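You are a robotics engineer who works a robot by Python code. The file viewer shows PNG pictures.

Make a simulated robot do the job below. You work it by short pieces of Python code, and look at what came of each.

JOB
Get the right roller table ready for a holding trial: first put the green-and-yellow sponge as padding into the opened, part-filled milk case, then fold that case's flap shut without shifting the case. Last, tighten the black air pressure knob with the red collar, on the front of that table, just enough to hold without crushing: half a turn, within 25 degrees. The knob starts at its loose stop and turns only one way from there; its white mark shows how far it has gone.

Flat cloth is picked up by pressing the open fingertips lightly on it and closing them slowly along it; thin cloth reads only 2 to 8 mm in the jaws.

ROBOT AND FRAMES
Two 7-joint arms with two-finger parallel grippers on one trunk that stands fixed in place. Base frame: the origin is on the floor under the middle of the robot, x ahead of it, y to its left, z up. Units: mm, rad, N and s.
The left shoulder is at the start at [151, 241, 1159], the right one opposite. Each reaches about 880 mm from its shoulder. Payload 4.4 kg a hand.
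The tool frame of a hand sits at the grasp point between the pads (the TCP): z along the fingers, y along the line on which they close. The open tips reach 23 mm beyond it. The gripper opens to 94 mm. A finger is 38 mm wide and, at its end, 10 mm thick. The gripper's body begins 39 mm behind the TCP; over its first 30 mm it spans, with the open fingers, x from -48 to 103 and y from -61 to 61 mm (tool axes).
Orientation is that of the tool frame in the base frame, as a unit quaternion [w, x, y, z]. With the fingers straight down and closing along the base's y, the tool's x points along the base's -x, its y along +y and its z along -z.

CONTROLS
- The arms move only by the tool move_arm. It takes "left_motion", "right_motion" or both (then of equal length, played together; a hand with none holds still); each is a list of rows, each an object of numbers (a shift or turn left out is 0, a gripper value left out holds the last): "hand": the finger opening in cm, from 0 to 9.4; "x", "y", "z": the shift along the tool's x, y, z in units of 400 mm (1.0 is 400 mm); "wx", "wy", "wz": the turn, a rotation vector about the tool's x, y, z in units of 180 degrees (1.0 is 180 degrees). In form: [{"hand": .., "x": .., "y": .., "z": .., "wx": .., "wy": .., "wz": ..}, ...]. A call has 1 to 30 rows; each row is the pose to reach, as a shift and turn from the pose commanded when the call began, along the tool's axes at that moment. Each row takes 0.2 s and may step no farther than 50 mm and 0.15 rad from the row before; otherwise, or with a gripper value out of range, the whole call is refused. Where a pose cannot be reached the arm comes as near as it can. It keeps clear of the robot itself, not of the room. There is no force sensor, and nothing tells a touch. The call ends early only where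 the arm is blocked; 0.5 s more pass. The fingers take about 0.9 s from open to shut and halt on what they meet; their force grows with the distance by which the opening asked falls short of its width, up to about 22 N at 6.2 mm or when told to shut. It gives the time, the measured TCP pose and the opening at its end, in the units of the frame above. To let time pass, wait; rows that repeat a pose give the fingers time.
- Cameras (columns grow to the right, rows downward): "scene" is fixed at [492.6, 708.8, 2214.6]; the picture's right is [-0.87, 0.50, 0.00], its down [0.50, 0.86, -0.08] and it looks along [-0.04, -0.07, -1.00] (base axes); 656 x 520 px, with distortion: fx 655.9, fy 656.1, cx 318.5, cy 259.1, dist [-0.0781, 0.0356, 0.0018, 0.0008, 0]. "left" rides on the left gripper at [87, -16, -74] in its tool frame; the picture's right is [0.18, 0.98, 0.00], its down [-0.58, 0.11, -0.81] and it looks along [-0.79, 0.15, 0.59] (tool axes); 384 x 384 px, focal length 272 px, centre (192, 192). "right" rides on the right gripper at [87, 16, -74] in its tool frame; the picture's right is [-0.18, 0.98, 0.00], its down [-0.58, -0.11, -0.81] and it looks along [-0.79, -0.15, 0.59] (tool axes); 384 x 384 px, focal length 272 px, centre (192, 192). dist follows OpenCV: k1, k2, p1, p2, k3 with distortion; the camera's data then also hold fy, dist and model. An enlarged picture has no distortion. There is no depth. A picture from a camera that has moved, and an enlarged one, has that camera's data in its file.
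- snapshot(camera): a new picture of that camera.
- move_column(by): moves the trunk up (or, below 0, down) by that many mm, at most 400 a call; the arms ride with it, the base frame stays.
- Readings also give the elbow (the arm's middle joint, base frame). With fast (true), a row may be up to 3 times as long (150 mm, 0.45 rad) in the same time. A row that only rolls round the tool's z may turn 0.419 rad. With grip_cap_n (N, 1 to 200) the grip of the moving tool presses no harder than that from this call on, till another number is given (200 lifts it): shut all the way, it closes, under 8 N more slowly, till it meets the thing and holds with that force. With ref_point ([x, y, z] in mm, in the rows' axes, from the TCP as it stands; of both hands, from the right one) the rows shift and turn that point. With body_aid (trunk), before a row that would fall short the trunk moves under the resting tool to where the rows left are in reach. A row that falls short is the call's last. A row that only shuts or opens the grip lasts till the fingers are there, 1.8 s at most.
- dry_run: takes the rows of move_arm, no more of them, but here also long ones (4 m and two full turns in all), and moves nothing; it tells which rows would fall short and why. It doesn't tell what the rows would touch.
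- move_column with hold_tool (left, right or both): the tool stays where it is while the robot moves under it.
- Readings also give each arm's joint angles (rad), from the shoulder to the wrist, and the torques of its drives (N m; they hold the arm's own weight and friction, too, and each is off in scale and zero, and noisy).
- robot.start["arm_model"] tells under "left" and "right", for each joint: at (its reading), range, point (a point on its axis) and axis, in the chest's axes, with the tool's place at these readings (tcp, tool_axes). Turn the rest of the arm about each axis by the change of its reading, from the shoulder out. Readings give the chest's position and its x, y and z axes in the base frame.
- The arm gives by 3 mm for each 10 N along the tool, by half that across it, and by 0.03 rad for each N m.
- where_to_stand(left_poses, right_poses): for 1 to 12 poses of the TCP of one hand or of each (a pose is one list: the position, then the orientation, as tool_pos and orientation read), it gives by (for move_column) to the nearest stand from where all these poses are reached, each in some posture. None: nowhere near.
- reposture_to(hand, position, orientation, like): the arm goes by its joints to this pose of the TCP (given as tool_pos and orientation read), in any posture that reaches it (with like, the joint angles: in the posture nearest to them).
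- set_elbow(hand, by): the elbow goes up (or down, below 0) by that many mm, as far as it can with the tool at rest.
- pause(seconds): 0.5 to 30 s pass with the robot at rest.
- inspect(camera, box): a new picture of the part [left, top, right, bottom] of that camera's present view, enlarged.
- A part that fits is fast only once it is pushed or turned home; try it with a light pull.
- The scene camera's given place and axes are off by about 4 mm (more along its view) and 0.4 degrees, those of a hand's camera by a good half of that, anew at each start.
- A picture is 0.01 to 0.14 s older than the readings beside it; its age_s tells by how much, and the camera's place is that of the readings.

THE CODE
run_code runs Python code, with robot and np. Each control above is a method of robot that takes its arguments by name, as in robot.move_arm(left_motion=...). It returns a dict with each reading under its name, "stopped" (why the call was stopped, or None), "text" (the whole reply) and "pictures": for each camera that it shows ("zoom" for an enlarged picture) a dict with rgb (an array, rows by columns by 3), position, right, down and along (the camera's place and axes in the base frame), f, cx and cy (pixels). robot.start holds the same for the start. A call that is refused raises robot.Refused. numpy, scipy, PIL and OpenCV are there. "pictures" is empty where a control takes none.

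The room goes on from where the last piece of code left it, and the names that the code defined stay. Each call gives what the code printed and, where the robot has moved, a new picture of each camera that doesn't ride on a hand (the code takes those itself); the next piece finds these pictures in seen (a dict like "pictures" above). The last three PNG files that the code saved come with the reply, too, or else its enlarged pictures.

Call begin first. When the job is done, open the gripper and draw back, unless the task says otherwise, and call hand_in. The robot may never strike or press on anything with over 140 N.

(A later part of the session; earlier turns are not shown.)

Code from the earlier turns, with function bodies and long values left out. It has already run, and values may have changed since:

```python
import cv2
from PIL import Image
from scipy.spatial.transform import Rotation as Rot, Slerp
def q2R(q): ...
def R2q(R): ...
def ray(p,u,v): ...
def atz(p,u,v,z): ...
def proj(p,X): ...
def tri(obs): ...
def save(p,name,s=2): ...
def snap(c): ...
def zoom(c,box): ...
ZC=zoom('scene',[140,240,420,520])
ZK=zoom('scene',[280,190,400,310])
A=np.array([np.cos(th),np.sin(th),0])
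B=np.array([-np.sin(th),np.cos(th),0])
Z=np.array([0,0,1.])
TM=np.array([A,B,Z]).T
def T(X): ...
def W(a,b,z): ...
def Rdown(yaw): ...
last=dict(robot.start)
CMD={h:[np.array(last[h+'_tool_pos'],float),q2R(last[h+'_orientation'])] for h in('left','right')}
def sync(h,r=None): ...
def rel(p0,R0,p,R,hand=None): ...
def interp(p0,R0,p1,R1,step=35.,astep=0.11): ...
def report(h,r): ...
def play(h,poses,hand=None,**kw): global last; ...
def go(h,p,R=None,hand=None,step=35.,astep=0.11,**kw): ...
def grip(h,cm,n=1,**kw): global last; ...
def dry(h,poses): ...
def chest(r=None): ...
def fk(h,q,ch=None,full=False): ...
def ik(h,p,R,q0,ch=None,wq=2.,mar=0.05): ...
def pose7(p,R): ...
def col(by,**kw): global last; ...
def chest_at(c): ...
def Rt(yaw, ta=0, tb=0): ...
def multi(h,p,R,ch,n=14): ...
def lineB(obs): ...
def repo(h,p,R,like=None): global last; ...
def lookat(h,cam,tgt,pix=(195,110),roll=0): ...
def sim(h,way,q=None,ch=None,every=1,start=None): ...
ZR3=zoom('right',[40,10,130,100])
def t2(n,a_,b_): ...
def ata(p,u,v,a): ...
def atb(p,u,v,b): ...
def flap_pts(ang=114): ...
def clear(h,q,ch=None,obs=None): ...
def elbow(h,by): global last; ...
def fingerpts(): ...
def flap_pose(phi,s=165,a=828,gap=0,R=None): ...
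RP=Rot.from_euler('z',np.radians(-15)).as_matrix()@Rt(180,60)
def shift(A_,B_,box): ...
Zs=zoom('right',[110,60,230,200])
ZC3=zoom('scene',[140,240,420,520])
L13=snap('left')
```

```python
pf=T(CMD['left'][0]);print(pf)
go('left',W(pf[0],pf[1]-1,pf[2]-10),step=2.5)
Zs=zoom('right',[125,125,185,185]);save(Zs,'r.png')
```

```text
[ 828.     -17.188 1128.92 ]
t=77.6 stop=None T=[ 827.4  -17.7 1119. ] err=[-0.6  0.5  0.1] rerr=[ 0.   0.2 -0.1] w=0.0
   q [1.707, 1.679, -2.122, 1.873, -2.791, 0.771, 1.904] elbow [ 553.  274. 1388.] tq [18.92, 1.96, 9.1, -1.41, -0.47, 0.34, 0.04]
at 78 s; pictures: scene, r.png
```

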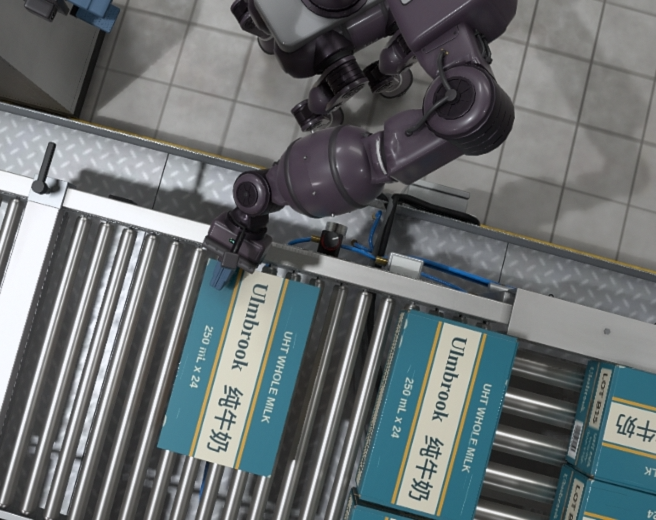

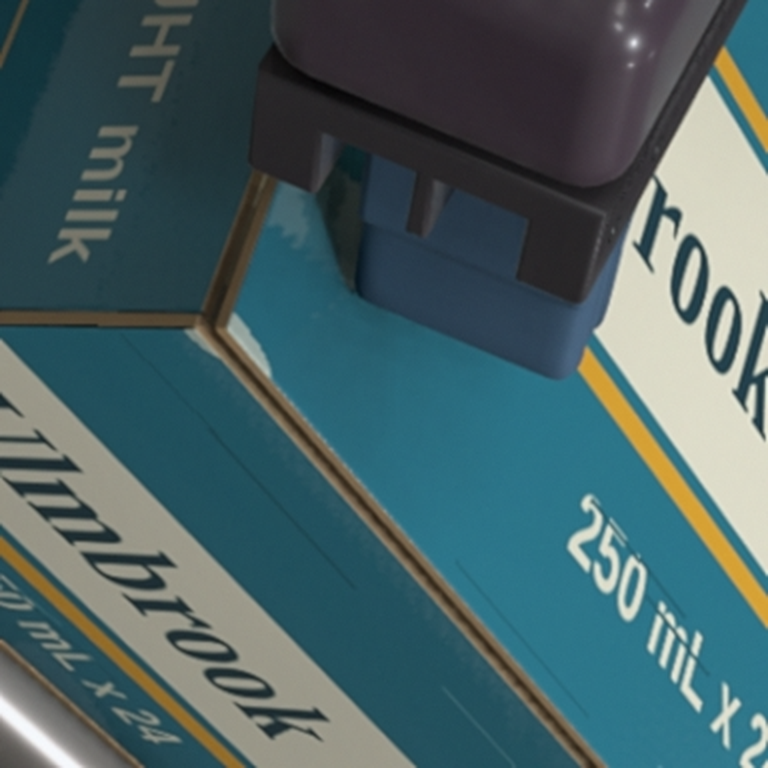

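```python
go('left',W(pf[0],pf[1]-1,pf[2]-13.5),step=1.2)
robot.pause(seconds=1.0)
Zs=zoom('right',[125,125,185,185]);save(Zs,'r0.png')
go('left',W(pf[0],pf[1]-1,pf[2]+10),step=4)
go('left',W(pf[0]-20,pf[1],pf[2]+60),step=15)
robot.pause(seconds=2.0)
Zs=zoom('right',[125,125,185,185]);save(Zs,'r1.png')
```

```text
t=78.5 stop=None T=[ 826.5  -18.1 1115.4] err=[-1.5  0.1 -0. ] rerr=[ 0.1  0.3 -0.2] w=0.0
   q [1.696, 1.674, -2.119, 1.871, -2.803, 0.771, 1.918] elbow [ 551.  271. 1387.] tq [16.14, 1.77, 7.38, -0.71, -0.2, 0.16, 0.05]
t=81.0 stop=None T=[ 828.4  -17.6 1138.6] err=[ 0.4  0.6 -0.3] rerr=[ 0.1  0.1 -0.2] w=0.0
   q [1.737, 1.707, -2.101, 1.883, -2.73, 0.775, 1.827] elbow [ 544.  280. 1392.] tq [18.41, 1.96, 9.27, -1.48, -0.52, 0.16, 0.02]
t=82.3 stop=None T=[ 804.9  -16.  1188. ] err=[-3.1  1.2 -0.9] rerr=[ 0.1  0.1 -0.2] w=0.0
   q [1.82, 1.796, -2.044, 1.976, -2.595, 0.85, 1.658] elbow [ 526.  305. 1397.] tq [17.87, 0.31, 10.02, -1.02, -0.56, 0.14, 0.01]
at 84 s; pictures: scene, r0.png, r1.png
```

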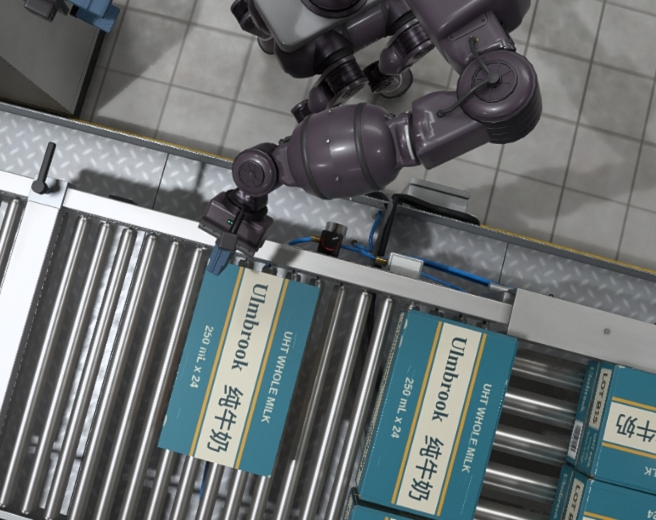

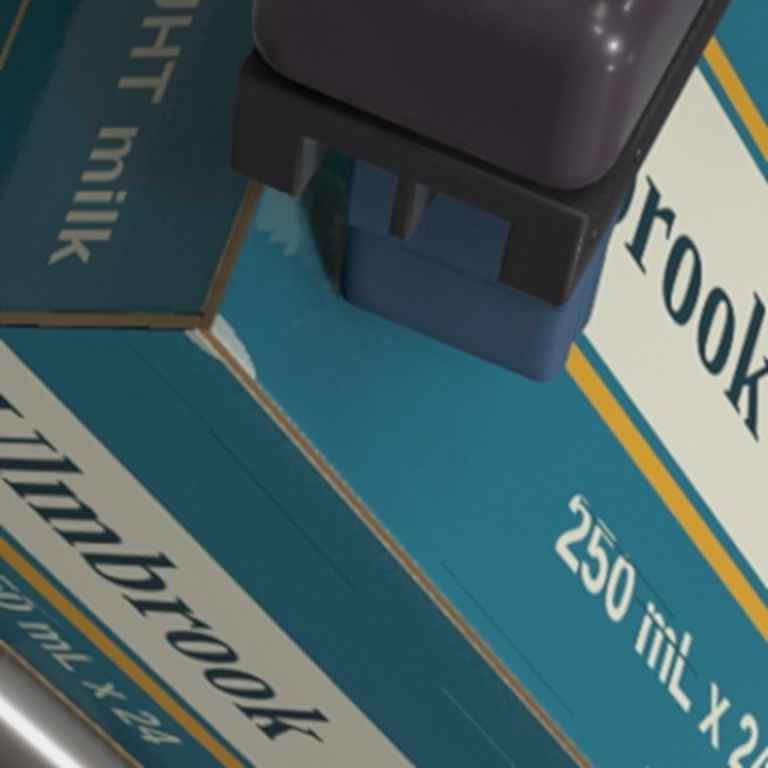

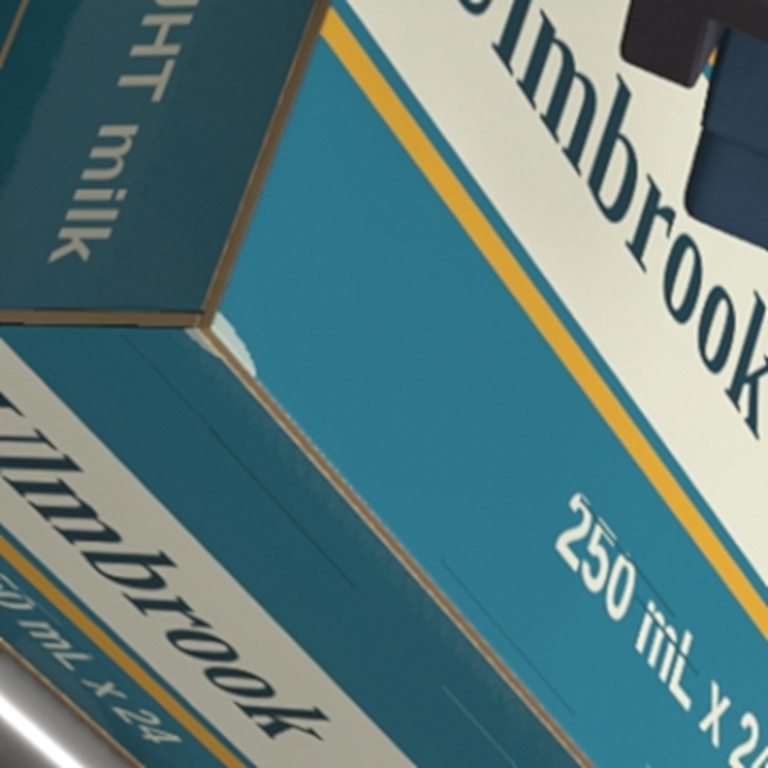

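```python
way=[(W(720,20,1200),Rt(170,15)),(W(700,60,1170),Rt(90)),(W(715,95,1100),Rt(90))]
q=sim('left',way);r=dry('left',way)
if 'every row' in r['text']:
    for p,R in way: go('left',p,R,hand=7.0,grip_cap_n=200)
    K1=snap('left');save(K1,'l.png')
    ZC4=zoom('scene',[140,240,420,520]);save(ZC4,'s.png',1)
```

```text
[ 720.   20. 1200.] [ 1.99  1.84 -1.99  1.93 -1.55  1.3   1.04] worst 0.0 0.0 elbow [ 513.  321. 1407.]
[ 700.   60. 1170.] [ 1.94  1.9  -2.02  1.88 -1.33  1.36 -0.52] worst 0.0 0.0 elbow [ 503.  338. 1397.]
[ 715.   95. 1100.] [ 1.83  1.89 -2.12  1.84 -1.36  1.17 -0.61] worst 0.0 0.0 elbow [ 505.  340. 1390.]
every row is in reach
t=86.2 stop=None T=[ 718.3   20.2 1199.7] err=[-1.7  0.2 -0.3] rerr=[0.  0.1 0.2] w=69.7
   q [1.946, 1.85, -1.946, 1.937, -1.555, 1.306, 1.038] elbow [ 515.  324. 1405.] tq [15.14, -2.61, 9.76, -1.59, -0.2, -0.03, 0.0]
t=89.3 stop=None T=[ 700.1   60.5 1170.2] err=[0.1 0.5 0.2] rerr=[ 0.1 -0.1  0.2] w=69.7
   q [1.806, 1.901, -1.887, 1.888, -1.326, 1.365, -0.525] elbow [ 504.  339. 1395.] tq [14.12, -0.7, 9.52, -1.45, -0.02, 0.05, 0.04]
t=90.4 stop=None T=[ 715.1   95.4 1099.6] err=[ 0.1  0.4 -0.4] rerr=[-0.1 -0.2 -0. ] w=69.7
   q [1.665, 1.897, -1.955, 1.843, -1.356, 1.178, -0.613] elbow [ 503.  341. 1385.] tq [14.36, 2.23, 9.38, -0.9, -0.09, 0.06, 0.05]
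at 90 s; pictures: scene, l.png, s.png
```

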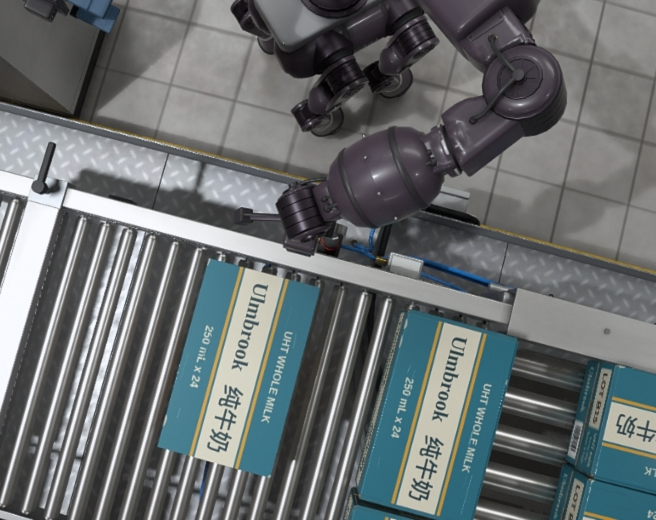

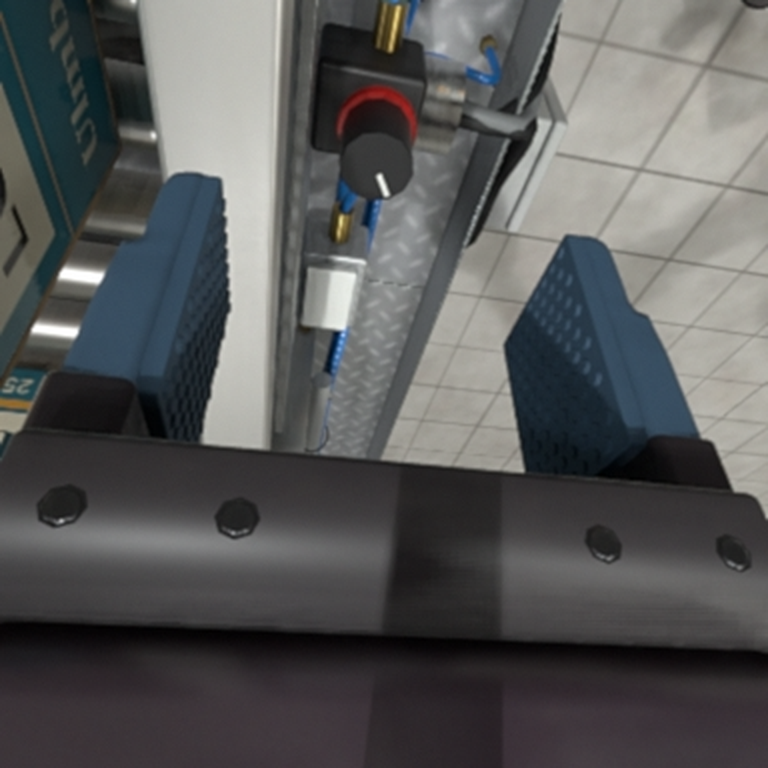

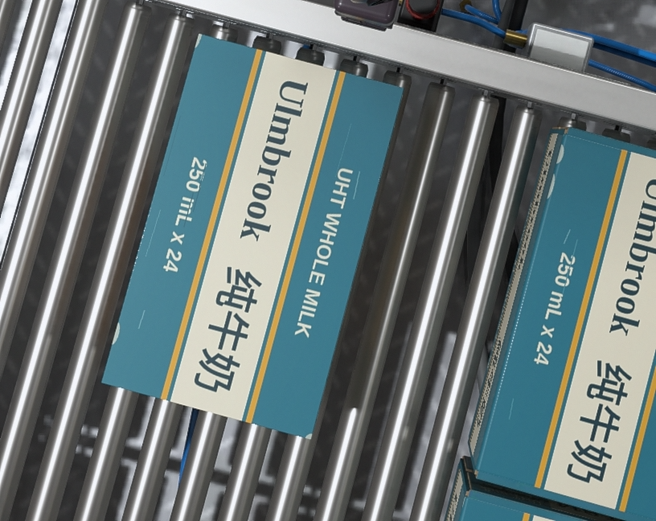

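```python
ZK1=zoom('left',[110,0,240,130]);save(ZK1,'a.png')
way=[(W(650,139,1050),Rt(0))]
r=dry('left',way)
if 'every row' in r['text']:
    go('left',W(660,120,1090),Rt(30));go('left',*way[0])
    K2=snap('left');save(K2,'l.png')
    ZK2=zoom('left',[130,50,290,210]);save(ZK2,'b.png')
```

```text
every row is in reach
t=92.8 stop=None T=[ 660.1  119.3 1089.5] err=[ 0.1 -0.7 -0.5] rerr=[ 0.2 -0.  -0.2] w=69.7
   q [1.679, 2.035, -1.99, 2.042, -1.445, 1.161, -1.581] elbow [ 473.  381. 1384.] tq [9.12, 0.46, 9.15, -0.75, 0.1, 0.01, 0.05]
t=94.3 stop=None T=[ 649.9  138.4 1050. ] err=[-0.1 -0.6  0. ] rerr=[ 0.3 -0.   0.3] w=69.7
   q [1.587, 2.035, -2.028, 2.056, -1.489, 1.04, -2.115] elbow [ 468.  378. 1385.] tq [8.34, 2.37, 8.34, 0.01, -0.06, -0.03, 0.03]
at 94 s; pictures: scene, a.png, l.png, b.png
```

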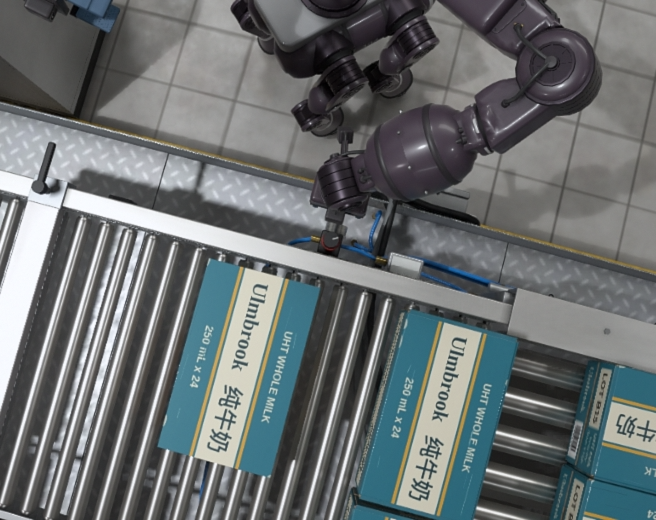

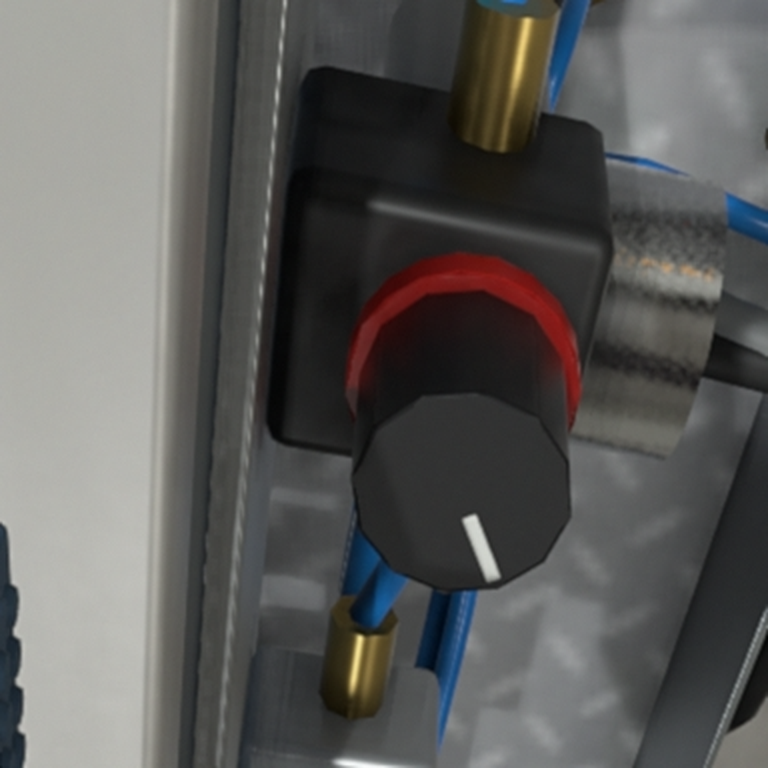

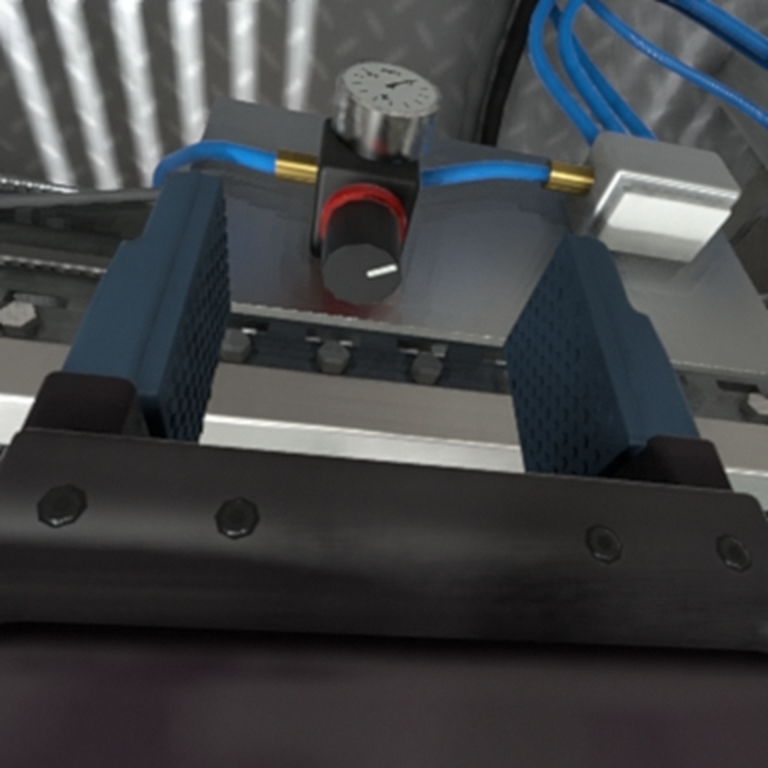

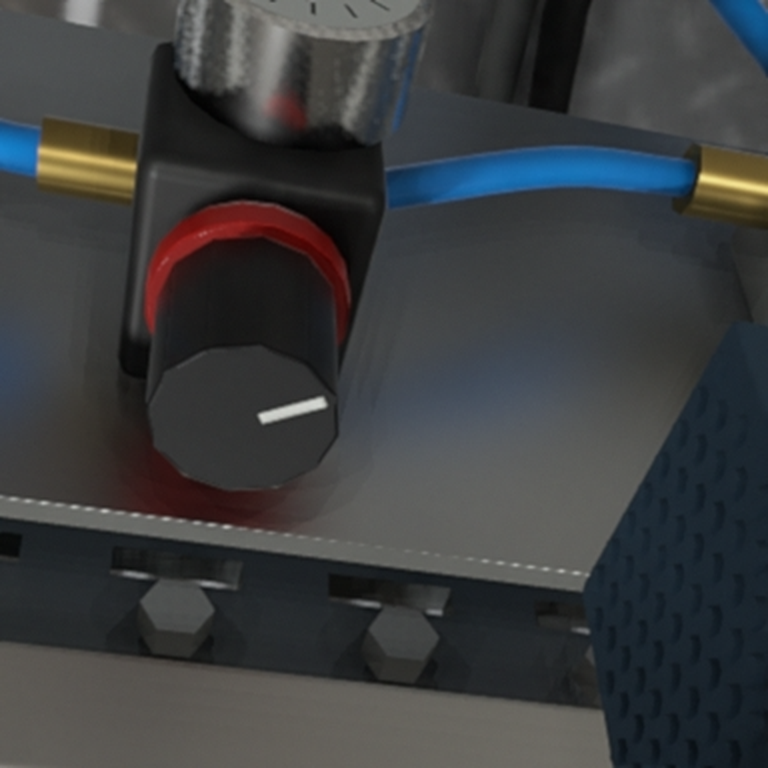

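```python
def t3(n,a_,b_):
    X,e=tri([(a_[0],a_[1]/2,a_[2]/2),(b_[0],b_[1]/2,b_[2]/2)]);print(n,T(X).round(1),e);return T(X)
mo=t3('mark out',(ZK1,493,580),(ZK2,326,402));mi=t3('mark in',(ZK1,469,516),(ZK2,260,419))
print('mark angle',np.degrees(np.arctan2(*(mo-mi)[1::-1])))
zt=(mo[2]+mi[2])/2-0.4
for P_,vs in((ZK1,[(421,398),(476,392),(527,410),(561,446),(572,497),(557,545),(513,580),(455,591),(400,575),(363,535),(351,482),(373,430)]),(ZK2,[(258,346),(303,360),(333,391),(338,430),(316,467),(273,489),(222,488),(177,470),(151,439),(149,403),(172,368),(212,348)])):
    V=np.array([T(atz(P_,u/2,v/2,zt)) for u,v in vs]);c=V.mean(0);print(c,np.linalg.norm(V-c,axis=1).round(1),np.degrees(np.arctan2(V[:,1]-c[1],V[:,0]-c[0])).round())
print('knob base',ata(ZK2,250/2,238/2,c[0]-15.5))
print('rail top front',lineB([(ZK1,165/2,250/2),(K2,360/2,430/2)]),'bottom front',lineB([(ZK1,207/2,250/2),(K2,360/2,376/2)]))
print('plate top',lineB([(ZK1,265/2,250/2),(ZK2,300/2,534/2)]))
print('rail back',T(atz(K1,150/2,80/2,1000)))
print('gauge top',T(atz(ZK1,715/2,300/2,920)))
```

```text
mark out [702.3 151.7 962.1] [0.8, 0.8]
mark in [707.8 141.8 962.2] [0.8, 0.8]
mark angle 118.84757338859374
[708.866 137.69  961.733] [15.4 15.2 15.3 15.5 15.6 16.1 16.2 16.5 16.8 16.4 16.3 15.8] [ -57.  -86. -114. -142. -172.  159.  127.   95.   65.   35.    5.  -27.]
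[709.349 139.556 961.733] [15.4 15.9 16.1 16.1 16.5 17.  16.6 16.5 16.1 15.4 15.2 15.3] [ 179.  151.  122.   92.   59.   27.   -4.  -34.  -63.  -92. -125. -154.]
knob base [693.849 137.926 934.628]
rail top front [ 747.158 1010.291] bottom front [745.083 984.864]
plate top [739.817 957.282]
rail back [ 785.994   98.134 1000.   ]
gauge top [671.868 123.844 920.   ]
at 94 s; pictures: none, as the robot has not moved
```

```python
print('body back',T(atz(ZK1,272/2,420/2,927)),T(atz(ZK1,292/2,180/2,927)))
KA,KB,KZ=709.1,138.6,961.7
def kpose(psi,tau,back,zt,out=0,up=0):
    Rz=Rot.from_euler('z',np.radians(psi)).as_matrix()
    R=Rz@Rt(180,tau)
    return W(KA,KB,zt+up)-Rz@A*(back+out),R
def handpts(w):
    P_=[]
    for x in np.linspace(-19,19,9):
        for z in np.linspace(23,-39,14):
            t=10 if z>2 else (14+(2-z)*0.1 if z>-26 else 20)
            for s in(-1,1): P_+= [[x,s*(w/2+t),z],[x,s*w/2,z]]
    P_+=[[x,y,z] for x in(-24,0,24) for y in np.linspace(-53,53,9) for z in(-39,-55,-75,-95)]
    P_+=[[-48,y,z] for y in(-20,20) for z in(-45,-85)]+[[x,y,z] for x in(75,117) for y in(-33,0) for z in(-58,-95)]
    return np.array(P_,float)
def boxd(P_,a0,a1,z0,z1):
    da=np.maximum(np.maximum(a0-P_[:,0],P_[:,0]-a1),0);dz=np.maximum(np.maximum(z0-P_[:,2],P_[:,2]-z1),0)
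    return np.hypot(da,dz).min()
def kclear(p,R,w):
    P_=(TM.T@(R@handpts(w).T+p[:,None])).T
    return np.array([boxd(P_,745,787,950,1011),boxd(P_,738.5,745,800,958),boxd(P_,810,1143,970,1090),P_[:,2].min()-935]).round(1)
def overlap(p,R):
    n=0
    for z in np.arange(934,KZ,0.5):
        l=R.T@(W(KA,KB,z)-p);n+= abs(l[0])<18 and l[2]<22
    return n*0.5
for tau,back,zt in [(0,8,975),(20,10,970),(25,12,969),(30,12,969),(30,15,968),(35,14,968),(35,17,967),(45,14,968),(45,18,967)]:
    print(tau,back,zt,'ov',overlap(*kpose(0,tau,back,zt)),[kclear(*kpose(ps,tau,back,zt),41).tolist() for ps in (16,31,46)])
```

```text
body back [737.986 152.215 927.   ] [738.059 115.393 927.   ]
0 8 975 ov 8.5 [[6.6, 10.4, 0.0, 17.0], [3.0, 4.3, 7.5, 17.0], [0.0, 0.0, 25.2, 17.0]]
20 10 970 ov 11.5 [[12.4, 5.9, 23.9, 6.9], [6.7, 0.2, 32.2, 6.9], [3.0, 0.0, 45.3, 6.9]]
25 12 969 ov 11.5 [[13.1, 6.6, 34.1, 5.1], [7.4, 0.9, 41.3, 5.1], [3.6, 0.0, 52.6, 5.1]]
30 12 969 ov 11.0 [[12.2, 5.7, 42.9, 4.6], [6.5, 0.6, 49.2, 4.6], [2.9, 0.0, 59.0, 4.6]]
30 15 968 ov 10.5 [[15.0, 8.5, 45.8, 3.6], [9.1, 2.6, 51.8, 3.6], [5.0, 0.0, 61.1, 3.6]]
35 14 968 ov 11.0 [[13.3, 7.1, 54.2, 3.3], [7.5, 2.3, 59.3, 3.3], [3.7, 0.0, 67.2, 3.3]]
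35 17 967 ov 9.5 [[16.2, 9.7, 57.1, 2.3], [10.1, 3.8, 61.8, 2.3], [5.8, 1.1, 69.2, 2.3]]
45 14 968 ov 11.0 [[12.4, 9.3, 74.3, 3.3], [6.7, 4.9, 71.9, 3.3], [3.1, 1.3, 68.2, 3.3]]
45 18 967 ov 8.0 [[16.2, 11.5, 78.1, 2.3], [10.2, 7.1, 75.4, 2.3], [5.8, 3.3, 71.1, 2.3]]
at 94 s; pictures: none, as the robot has not moved
```

```python
TAU,BACK,ZT=30,11,968
print([kclear(*kpose(ps,TAU,BACK,ZT),41).tolist() for ps in (16,0,-16)],overlap(*kpose(0,TAU,BACK,ZT)))
way=[(W(650,139,1080),Rt(90)),(W(650,135,1070),Rt(196,10)),kpose(16,TAU,BACK,ZT,out=18,up=35)]
sim('left',way+[kpose(16,TAU,BACK,ZT),kpose(-16,TAU,BACK,ZT)])
r=dry('left',way+[kpose(16,TAU,BACK,ZT),kpose(-16,TAU,BACK,ZT)])
if 'every row' in r['text']:
    for p,R in way: go('left',p,R,hand=4.2,step=20)
    K3=snap('left');save(K3,'l.png')
    print(proj(K3,W(KA,KB,KZ))*2)
    Zs=zoom('right',[30,0,160,110]);save(Zs,'r.png')
```

```text
[[11.2, 4.7, 42.0, 3.6], [18.9, 12.4, 39.6, 3.6], [11.2, 4.7, 32.9, 3.6]] 13.0
[ 650.  139. 1080.] [ 1.61  2.08 -1.97  2.07 -1.46  1.13 -0.56] worst 0.0 0.0 elbow [ 457.  388. 1387.]
[ 650.  135. 1070.] [ 1.59  2.09 -1.98  2.16 -1.7   1.02  1.46] worst 0.0 0.0 elbow [ 451.  393. 1387.]
[ 681.  131. 1003.] [ 1.46  1.89 -2.09  2.15 -2.34  0.96  2.  ] worst 0.0 0.0 elbow [ 505.  345. 1377.]
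[699. 136. 968.] [ 1.4   1.81 -2.12  2.05 -2.39  0.87  2.07] worst 0.0 0.0 elbow [ 525.  325. 1366.]
[699. 142. 968.] [ 1.38  1.9  -2.16  2.04 -2.53  0.51  1.61] worst 0.0 0.0 elbow [ 500.  352. 1374.]
left hand would fall short: row 2, 3, 4, 5 (row 2: joint 7 at its end (1 is at the shoulder); short by 4.0 mm and 1.833 rad; another posture of the arm reaches the last pose; with body_aid the robot looks for a place from which the rows are in reach)
at 94 s; pictures: scene
```

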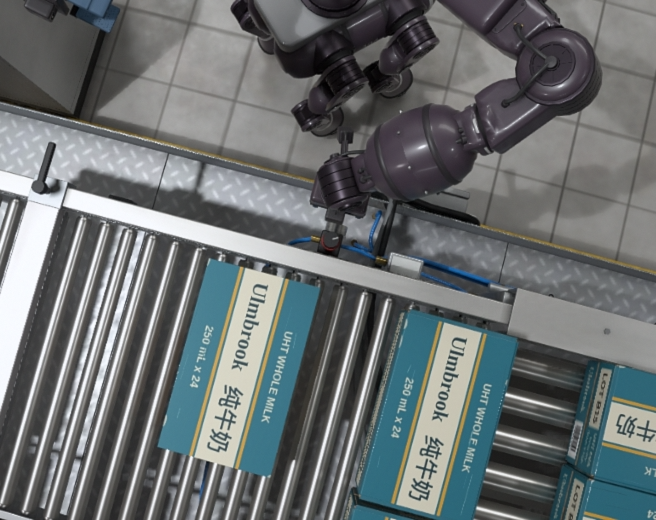

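```python
go('left',*way[0],hand=4.2,step=20)
r=dry('left',way[1:]+[kpose(16,TAU,BACK,ZT),kpose(-16,TAU,BACK,ZT)])
if 'every row' in r['text']:
    for p,R in way[1:]: go('left',p,R,step=15)
    K3=snap('left');save(K3,'l.png')
    print(proj(K3,W(KA,KB,KZ))*2)
    Zs=zoom('right',[30,0,160,110]);save(Zs,'r.png')
```

```text
t=97.7 stop=None T=[ 650.   140.3 1081.1] err=[0.  1.3 1.1] rerr=[ 0.  -0.  -0.3] w=41.8
   q [1.641, 2.082, -1.991, 2.068, -1.464, 1.136, -0.555] elbow [ 454.  387. 1384.] tq [7.78, 1.46, 8.81, -0.6, 0.02, -0.09, 0.03]
every row is in reach
t=101.4 stop=None T=[ 650.5  135.3 1070.2] err=[0.5 0.3 0.2] rerr=[ 0.1  0.  -0.3] w=41.8
   q [1.595, 2.096, -1.986, 2.161, -1.7, 1.023, 1.463] elbow [ 449.  395. 1387.] tq [7.57, 1.44, 8.58, -0.37, -0.09, 0.03, 0.01]
t=102.9 stop=None T=[ 680.4  129.9 1003. ] err=[-0.9 -0.7  0. ] rerr=[-0.1  0.1 -0.2] w=41.8
   q [1.443, 1.894, -2.079, 2.157, -2.344, 0.955, 2.005] elbow [ 506.  345. 1377.] tq [11.81, 4.66, 7.5, 0.64, -0.27, 0.29, 0.06]
[389.96  181.514]
at 103 s; pictures: scene, l.png, r.png
```

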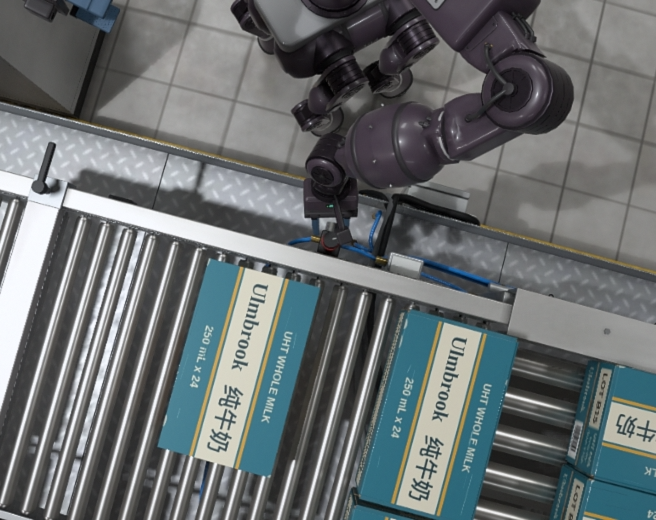

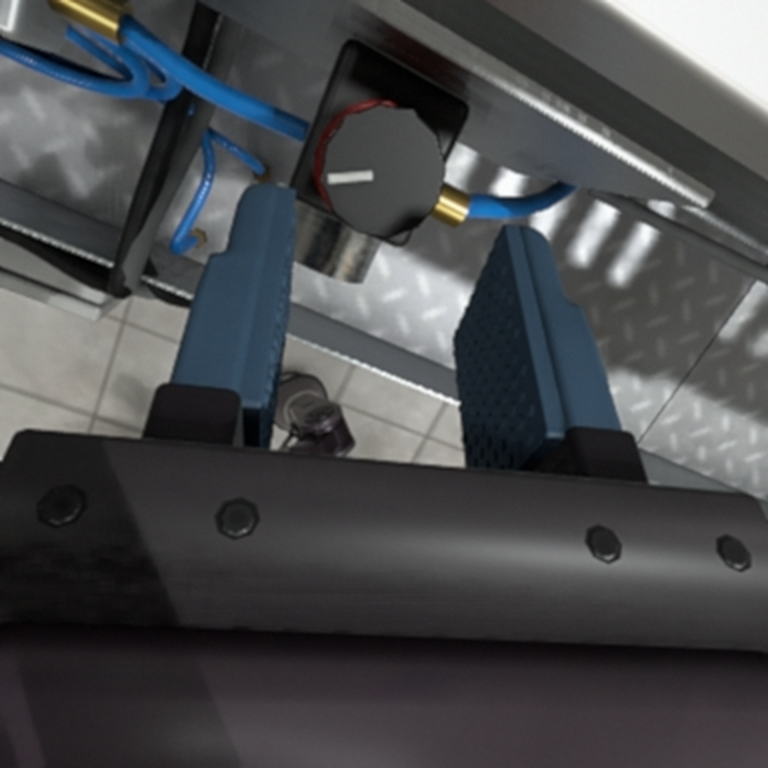

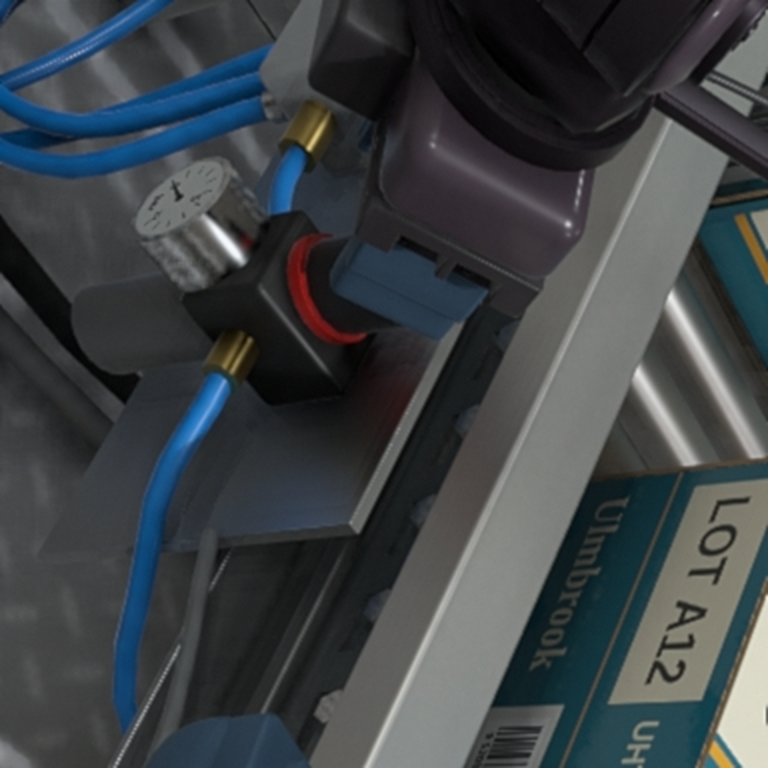

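```python
def topview(p,name=None,c=None,half=30,res=0.1,z=None):
    c=(KA,KB) if c is None else c
    n=int(2*half/res);g=(np.arange(n)-n/2+0.5)*res
    # picture: up = +A, left = +B (seen from above)
    bb,aa=np.meshgrid(c[1]-g,c[0]-g)
    X=aa[...,None]*A+bb[...,None]*B+Z*(z or KZ)-np.array(p['position'])
    zz=X@p['along'];u=p['cx']+p['f']*(X@p['right'])/zz;v=p['cy']+p['f']*(X@p['down'])/zz
    im=cv2.remap(np.array(p['rgb']).astype(np.uint8),u.astype(np.float32)-0.5,v.astype(np.float32)-0.5,cv2.INTER_CUBIC)
    gr=im.min(2).astype(float);rr=np.hypot(aa-c[0],bb-c[1]);m=rr<15.5
    bg=np.median(gr[m]);mask=m&(gr>(bg+gr[rr<12].max())/2)
    nl,lab,st,ce=cv2.connectedComponentsWithStats(mask.astype(np.uint8))
    k=1+np.argmax(st[1:,4]);mask=lab==k
    P_=np.c_[aa[mask],bb[mask]];mu=P_.mean(0);ev,evec=np.linalg.eigh(np.cov(P_.T));d=evec[:,1]
    if d@(mu-np.array(c))<0:d=-d
    ang=np.degrees(np.arctan2(d[1],d[0]))
    if name:
        cv2.circle(im,(n//2,n//2),int(16/res),(0,255,0),1);Image.fromarray(im).save(name)
    return round(float(ang),1),(mu-d*9.0).round(1),round(float(np.sqrt(12*ev[1])),1)
def kzoom(cam='left',s=55):
    p=snap(cam);u,v=proj(p,W(KA,KB,KZ));return zoom(cam,[max(u-s,0),max(v-s,0),u+s,v+s])
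print(topview(ZK1),topview(ZK2),topview(ZK,z=KZ),topview(ZR3))
Zk=kzoom();print(topview(Zk,'t0.png'))
p,R=np.array(last['left_tool_pos']),q2R(last['left_orientation'])
for y in(-20.9,20.9): print(proj(K3,p+R@[19,y,23])*2,proj(K3,p+R@[-19,y,23])*2,proj(K3,p+R@[19,y,-26])*2)
go('left',*kpose(16,TAU,BACK,ZT,out=4,up=10),step=8)
K4=snap('left');save(K4,'l.png');Zk=kzoom();print(topview(Zk,'t.png'))
```

```text
(119.8, array([709.2, 138.3]), 11.0) (119.5, array([710.5, 139.6]), 11.3) (119.8, array([714.5, 137. ]), 10.9) (119.9, array([708.3, 137.8]), 11.0)
(119.7, array([710.3, 140.3]), 11.0)
[305.027 186.551] [294.887 314.761] [277.481 382.239]
[501.963 218.12 ] [451.649 334.346] [541.603 410.249]
t=104.1 stop=None T=[694.  136.2 977.7] err=[-0.7  1.8 -0.3] rerr=[ 0.2 -0.1  0.1] w=41.8
   q [1.395, 1.833, -2.091, 2.082, -2.372, 0.899, 2.042] elbow [ 517.  334. 1369.] tq [12.89, 6.46, 7.12, 0.52, -0.37, 0.29, 0.02]
(-43.0, array([693.3, 134.8]), 17.7)
at 104 s; pictures: scene, t0.png, l.png, t.png
```

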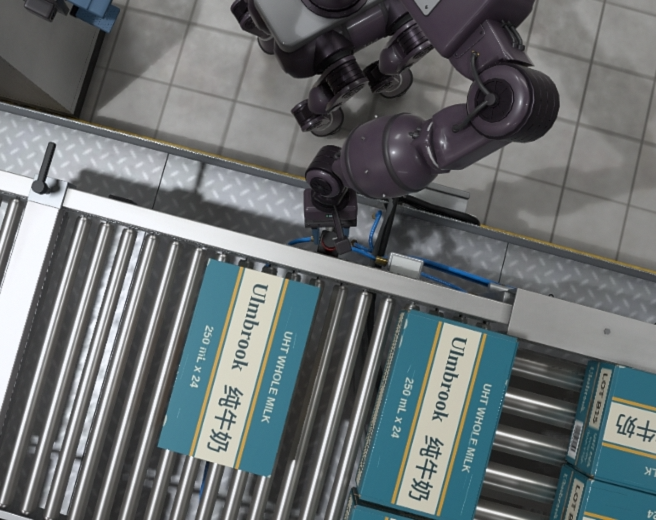

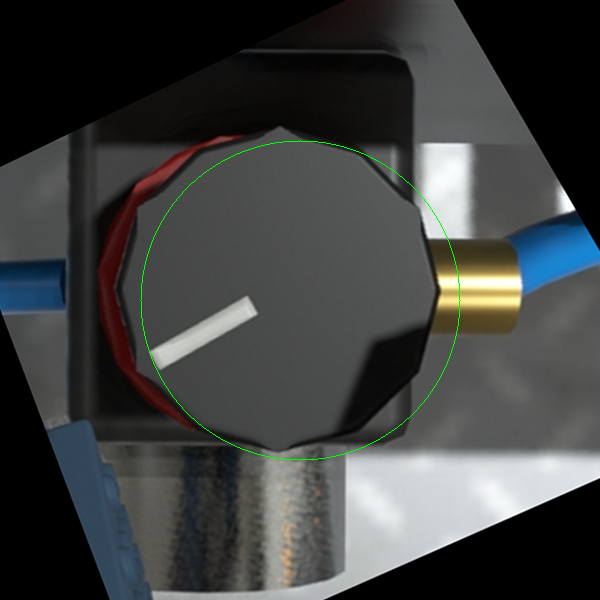

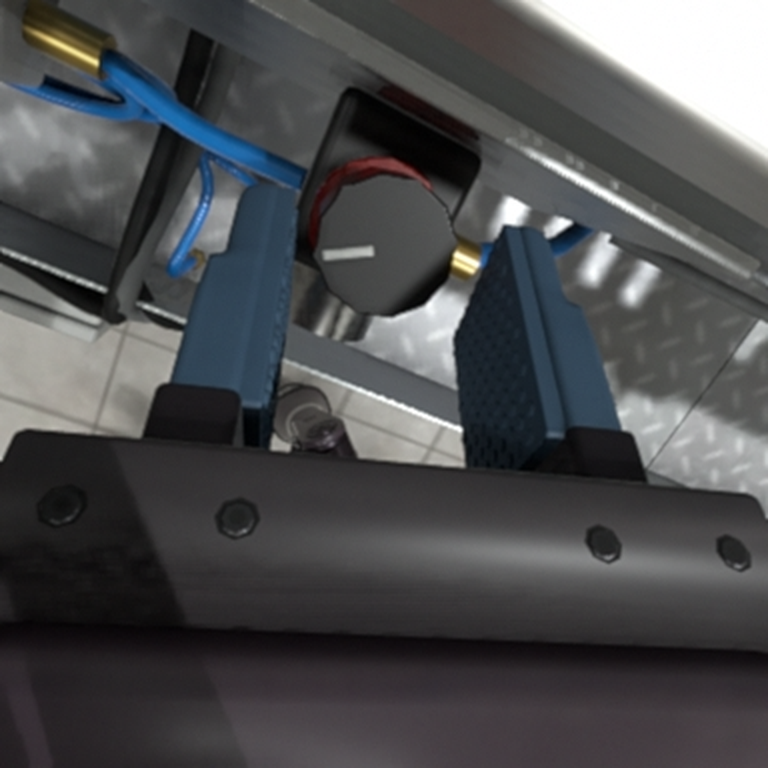

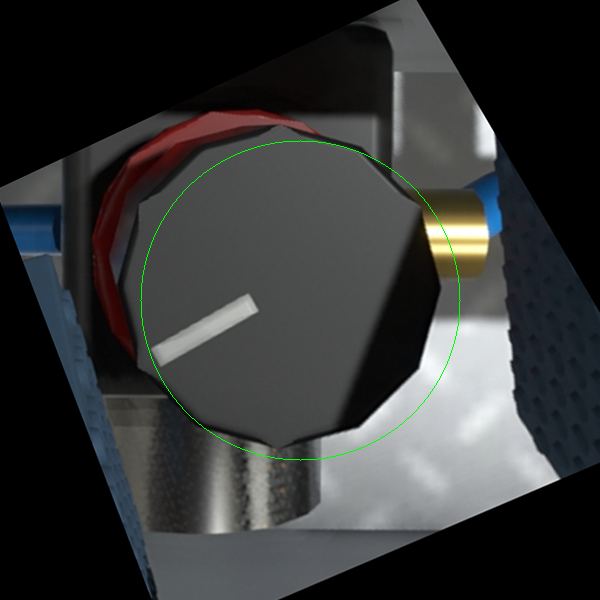

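```python
KA,KB=710.3,139.8
def topview(p,name=None,half=30,res=0.1):
    c=(KA,KB)
    n=int(2*half/res);g=(np.arange(n)-n/2+0.5)*res
    bb,aa=np.meshgrid(c[1]-g,c[0]-g)
    X=aa[...,None]*A+bb[...,None]*B+Z*KZ-np.array(p['position'])
    zz=X@p['along'];u=p['cx']+p['f']*(X@p['right'])/zz;v=p['cy']+p['f']*(X@p['down'])/zz
    im=cv2.remap(np.array(p['rgb']).astype(np.uint8),u.astype(np.float32)-0.5,v.astype(np.float32)-0.5,cv2.INTER_CUBIC)
    gr=im.min(2).astype(float);rr=np.hypot(aa-c[0],bb-c[1]);m=rr<17
    bg=np.median(gr[rr<13]);mask=m&(gr>(bg+np.percentile(gr[rr<12],99))/2)
    nl,lab,st,ce=cv2.connectedComponentsWithStats(mask.astype(np.uint8))
    k=1+np.argmax([np.sum((lab==i)&(rr<11)) for i in range(1,nl)]);mask=lab==k
    P_=np.c_[aa[mask],bb[mask]];mu=P_.mean(0);ev,evec=np.linalg.eigh(np.cov(P_.T));d=evec[:,1]
    if d@(mu-np.array(c))<0:d=-d
    ang=np.degrees(np.arctan2(d[1],d[0]))
    if name:
        cv2.circle(im,(n//2,n//2),int(16/res),(0,255,0),1);Image.fromarray(im).save(name)
    return round(float(ang),1),(mu-d*9.0).round(1),round(float(np.sqrt(12*ev[1])),1)
print(topview(Zk))
BACK=11.5
go('left',*kpose(15,TAU,BACK,ZT),step=4)
print(topview(kzoom()))
grip('left',0,n=2,grip_cap_n=9)
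print(topview(kzoom()))
save(snap('left'),'l0.png')
play('left',[kpose(ps,TAU,BACK,ZT) for ps in (13,11,9,7,5)])
print(topview(kzoom(),'t.png'))
Zs=zoom('right',[40,10,130,100]);save(Zs,'r.png')
```

```text
(119.5, array([710.6, 140.2]), 11.1)
t=104.9 stop=None T=[698.2 137.1 967.4] err=[-1.   0.2 -0.6] rerr=[ 0.1 -0.   0.1] w=41.8
   q [1.372, 1.815, -2.096, 2.056, -2.395, 0.864, 2.047] elbow [ 523.  327. 1364.] tq [12.47, 6.4, 6.75, 0.28, -0.38, 0.17, -0.01]
(119.3, array([710.5, 138.7]), 11.0)
t=106.3 stop=None T=[698.1 137.  967.5] err=[-1.   0.2 -0.5] rerr=[ 0.1 -0.   0.1] w=31.8
   q [1.37, 1.813, -2.096, 2.056, -2.395, 0.862, 2.047] elbow [ 523.  327. 1364.] tq [12.53, 6.51, 6.78, 0.24, -0.32, 0.23, 0.02]
(119.7, array([709.8, 138.3]), 11.0)
t=107.6 stop=None T=[698.4 139.4 967.3] err=[-0.4  0.6 -0.7] rerr=[ 0.4 -0.1 -0.4] w=31.8
   q [1.351, 1.847, -2.094, 2.063, -2.459, 0.77, 1.927] elbow [ 518.  338. 1368.] tq [12.59, 5.54, 8.01, 1.02, -0.51, -0.28, -0.05]
(110.3, array([709.5, 138.3]), 11.0)
at 108 s; pictures: scene, l0.png, t.png, r.png
```

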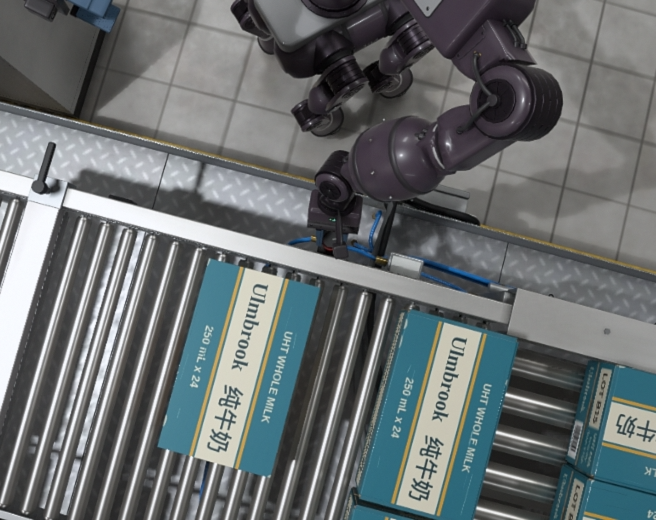

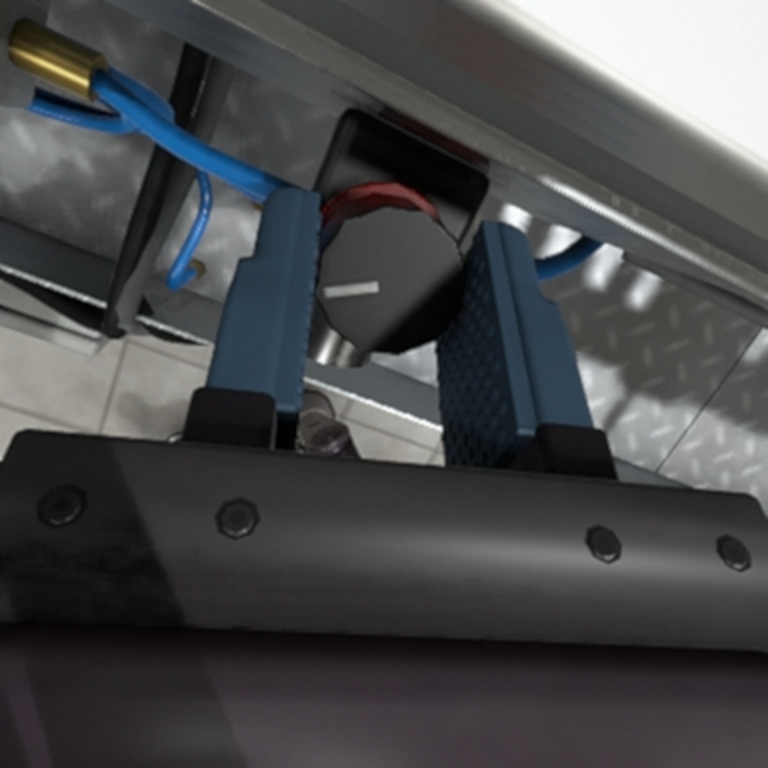

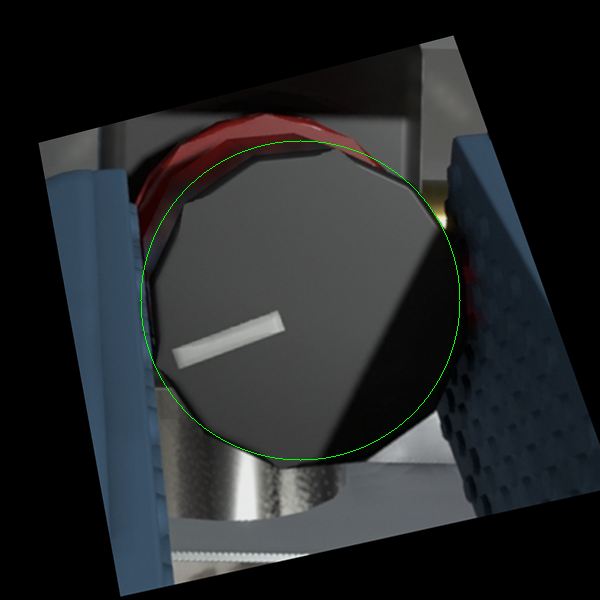

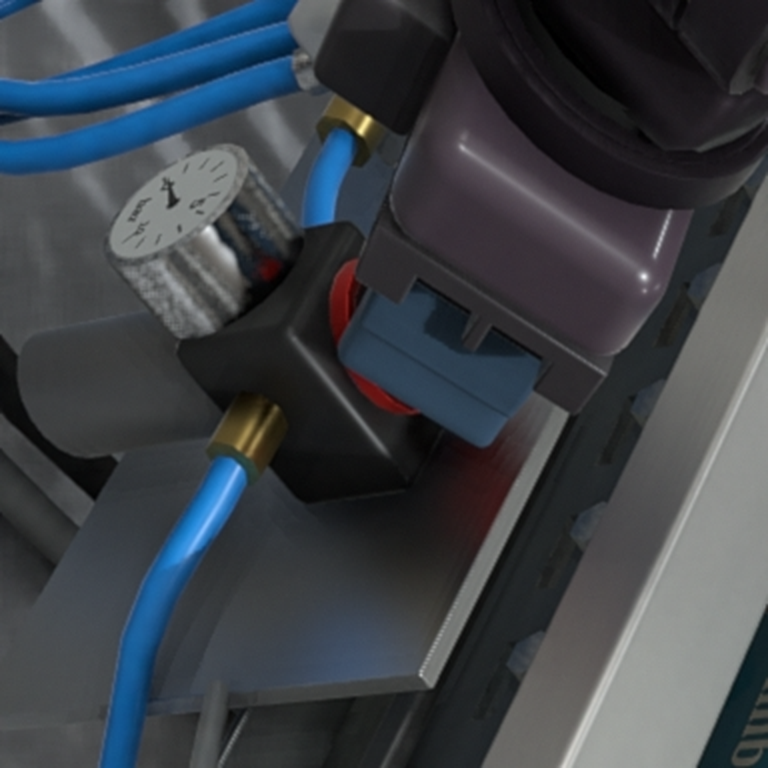

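```python
KA,KB=709.9,139.1
play('left',[kpose(ps,TAU,BACK,ZT) for ps in np.linspace(3,-15,7)])
print('held',topview(kzoom()))
grip('left',4.1)
ang=topview(kzoom())[0];print('free',ang,119.8-ang)
def stroke(ang,maxd=30.,cap=9):
    # flats' normals lie at ang+15+30k; closing axis lies at 90+psi
    ps0=(ang+15-90-15+15)%30   # in 0..30
    if ps0>21: ps0-=30
    ps1=max(ps0-maxd,-16)
    cur=np.degrees(np.arctan2(*(TM.T@CMD['left'][1][:,0])[1::-1]))
    play('left',[kpose(ps,TAU,BACK,ZT) for ps in np.linspace(cur,ps0,8)[1:]])
    a0=topview(kzoom())[0]
    grip('left',0,n=2,grip_cap_n=cap)
    play('left',[kpose(ps,TAU,BACK,ZT) for ps in np.linspace(ps0,ps1,12)[1:]])
    a1=topview(kzoom())[0]
    grip('left',4.1)
    res=topview(kzoom(),'t.png')
    print('>>> psi',round(ps0,1),round(ps1,1),'mark before',a0,'held',a1,'free',res,'total',round((119.8-res[0])%360,1))
    return res[0]
ang=stroke(ang)
Zs=zoom('right',[40,10,130,100]);save(Zs,'r.png')
```

```text
t=109.3 stop=None T=[698.7 143.8 967.7] err=[-0.1  1.8 -0.3] rerr=[ 0.3 -0.   0. ] w=31.7
   q [1.312, 1.906, -2.093, 2.047, -2.532, 0.531, 1.627] elbow [ 499.  354. 1375.] tq [12.96, 5.78, 9.25, 0.67, -0.52, -0.54, -0.03]
held (90.7, array([708.6, 139.5]), 11.1)
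t=110.1 stop=None T=[699.7 141.7 968.8] err=[ 0.9 -0.4  0.8] rerr=[0.1 0.1 0.1] w=41.0
   q [1.314, 1.904, -2.091, 2.047, -2.525, 0.532, 1.621] elbow [ 502.  350. 1373.] tq [10.33, 7.28, 6.72, 0.19, -0.3, 0.09, 0.05]
free 90.7 29.099999999999994
t=111.9 stop=None T=[698.9 136.2 969. ] err=[0.1 0.2 1. ] rerr=[-0.1  0.1  0.1] w=41.0
   q [1.306, 1.815, -2.021, 2.058, -2.389, 0.874, 2.053] elbow [ 524.  327. 1364.] tq [11.91, 7.25, 6.85, -0.02, -0.29, 0.31, 0.05]
t=113.0 stop=None T=[698.3 136.7 967.9] err=[-0.5  0.7 -0.1] rerr=[0.  0.1 0. ] w=32.0
   q [1.304, 1.817, -2.021, 2.059, -2.389, 0.876, 2.053] elbow [ 520.  326. 1361.] tq [13.37, 6.87, 7.78, 0.71, -0.49, -0.1, 0.05]
t=115.6 stop=None T=[698.5 144.8 968.5] err=[-0.3  2.8  0.5] rerr=[0.1 0.1 0. ] w=32.0
   q [1.243, 1.906, -2.021, 2.051, -2.529, 0.538, 1.641] elbow [ 498.  353. 1371.] tq [11.47, 7.16, 8.23, 0.71, -0.5, -0.52, -0.06]
t=116.5 stop=None T=[698.7 142.5 968.4] err=[-0.   0.6  0.4] rerr=[0.1 0.1 0. ] w=41.0
   q [1.244, 1.904, -2.019, 2.051, -2.529, 0.538, 1.639] elbow [ 502.  352. 1372.] tq [10.75, 7.69, 7.1, 0.18, -0.16, 0.11, 0.05]
>>> psi 15.7 -14.3 mark before 90.9 held 61.3 free (61.4, array([708.6, 140. ]), 11.1) total 58.4
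at 117 s; pictures: scene, t.png, r.png
```

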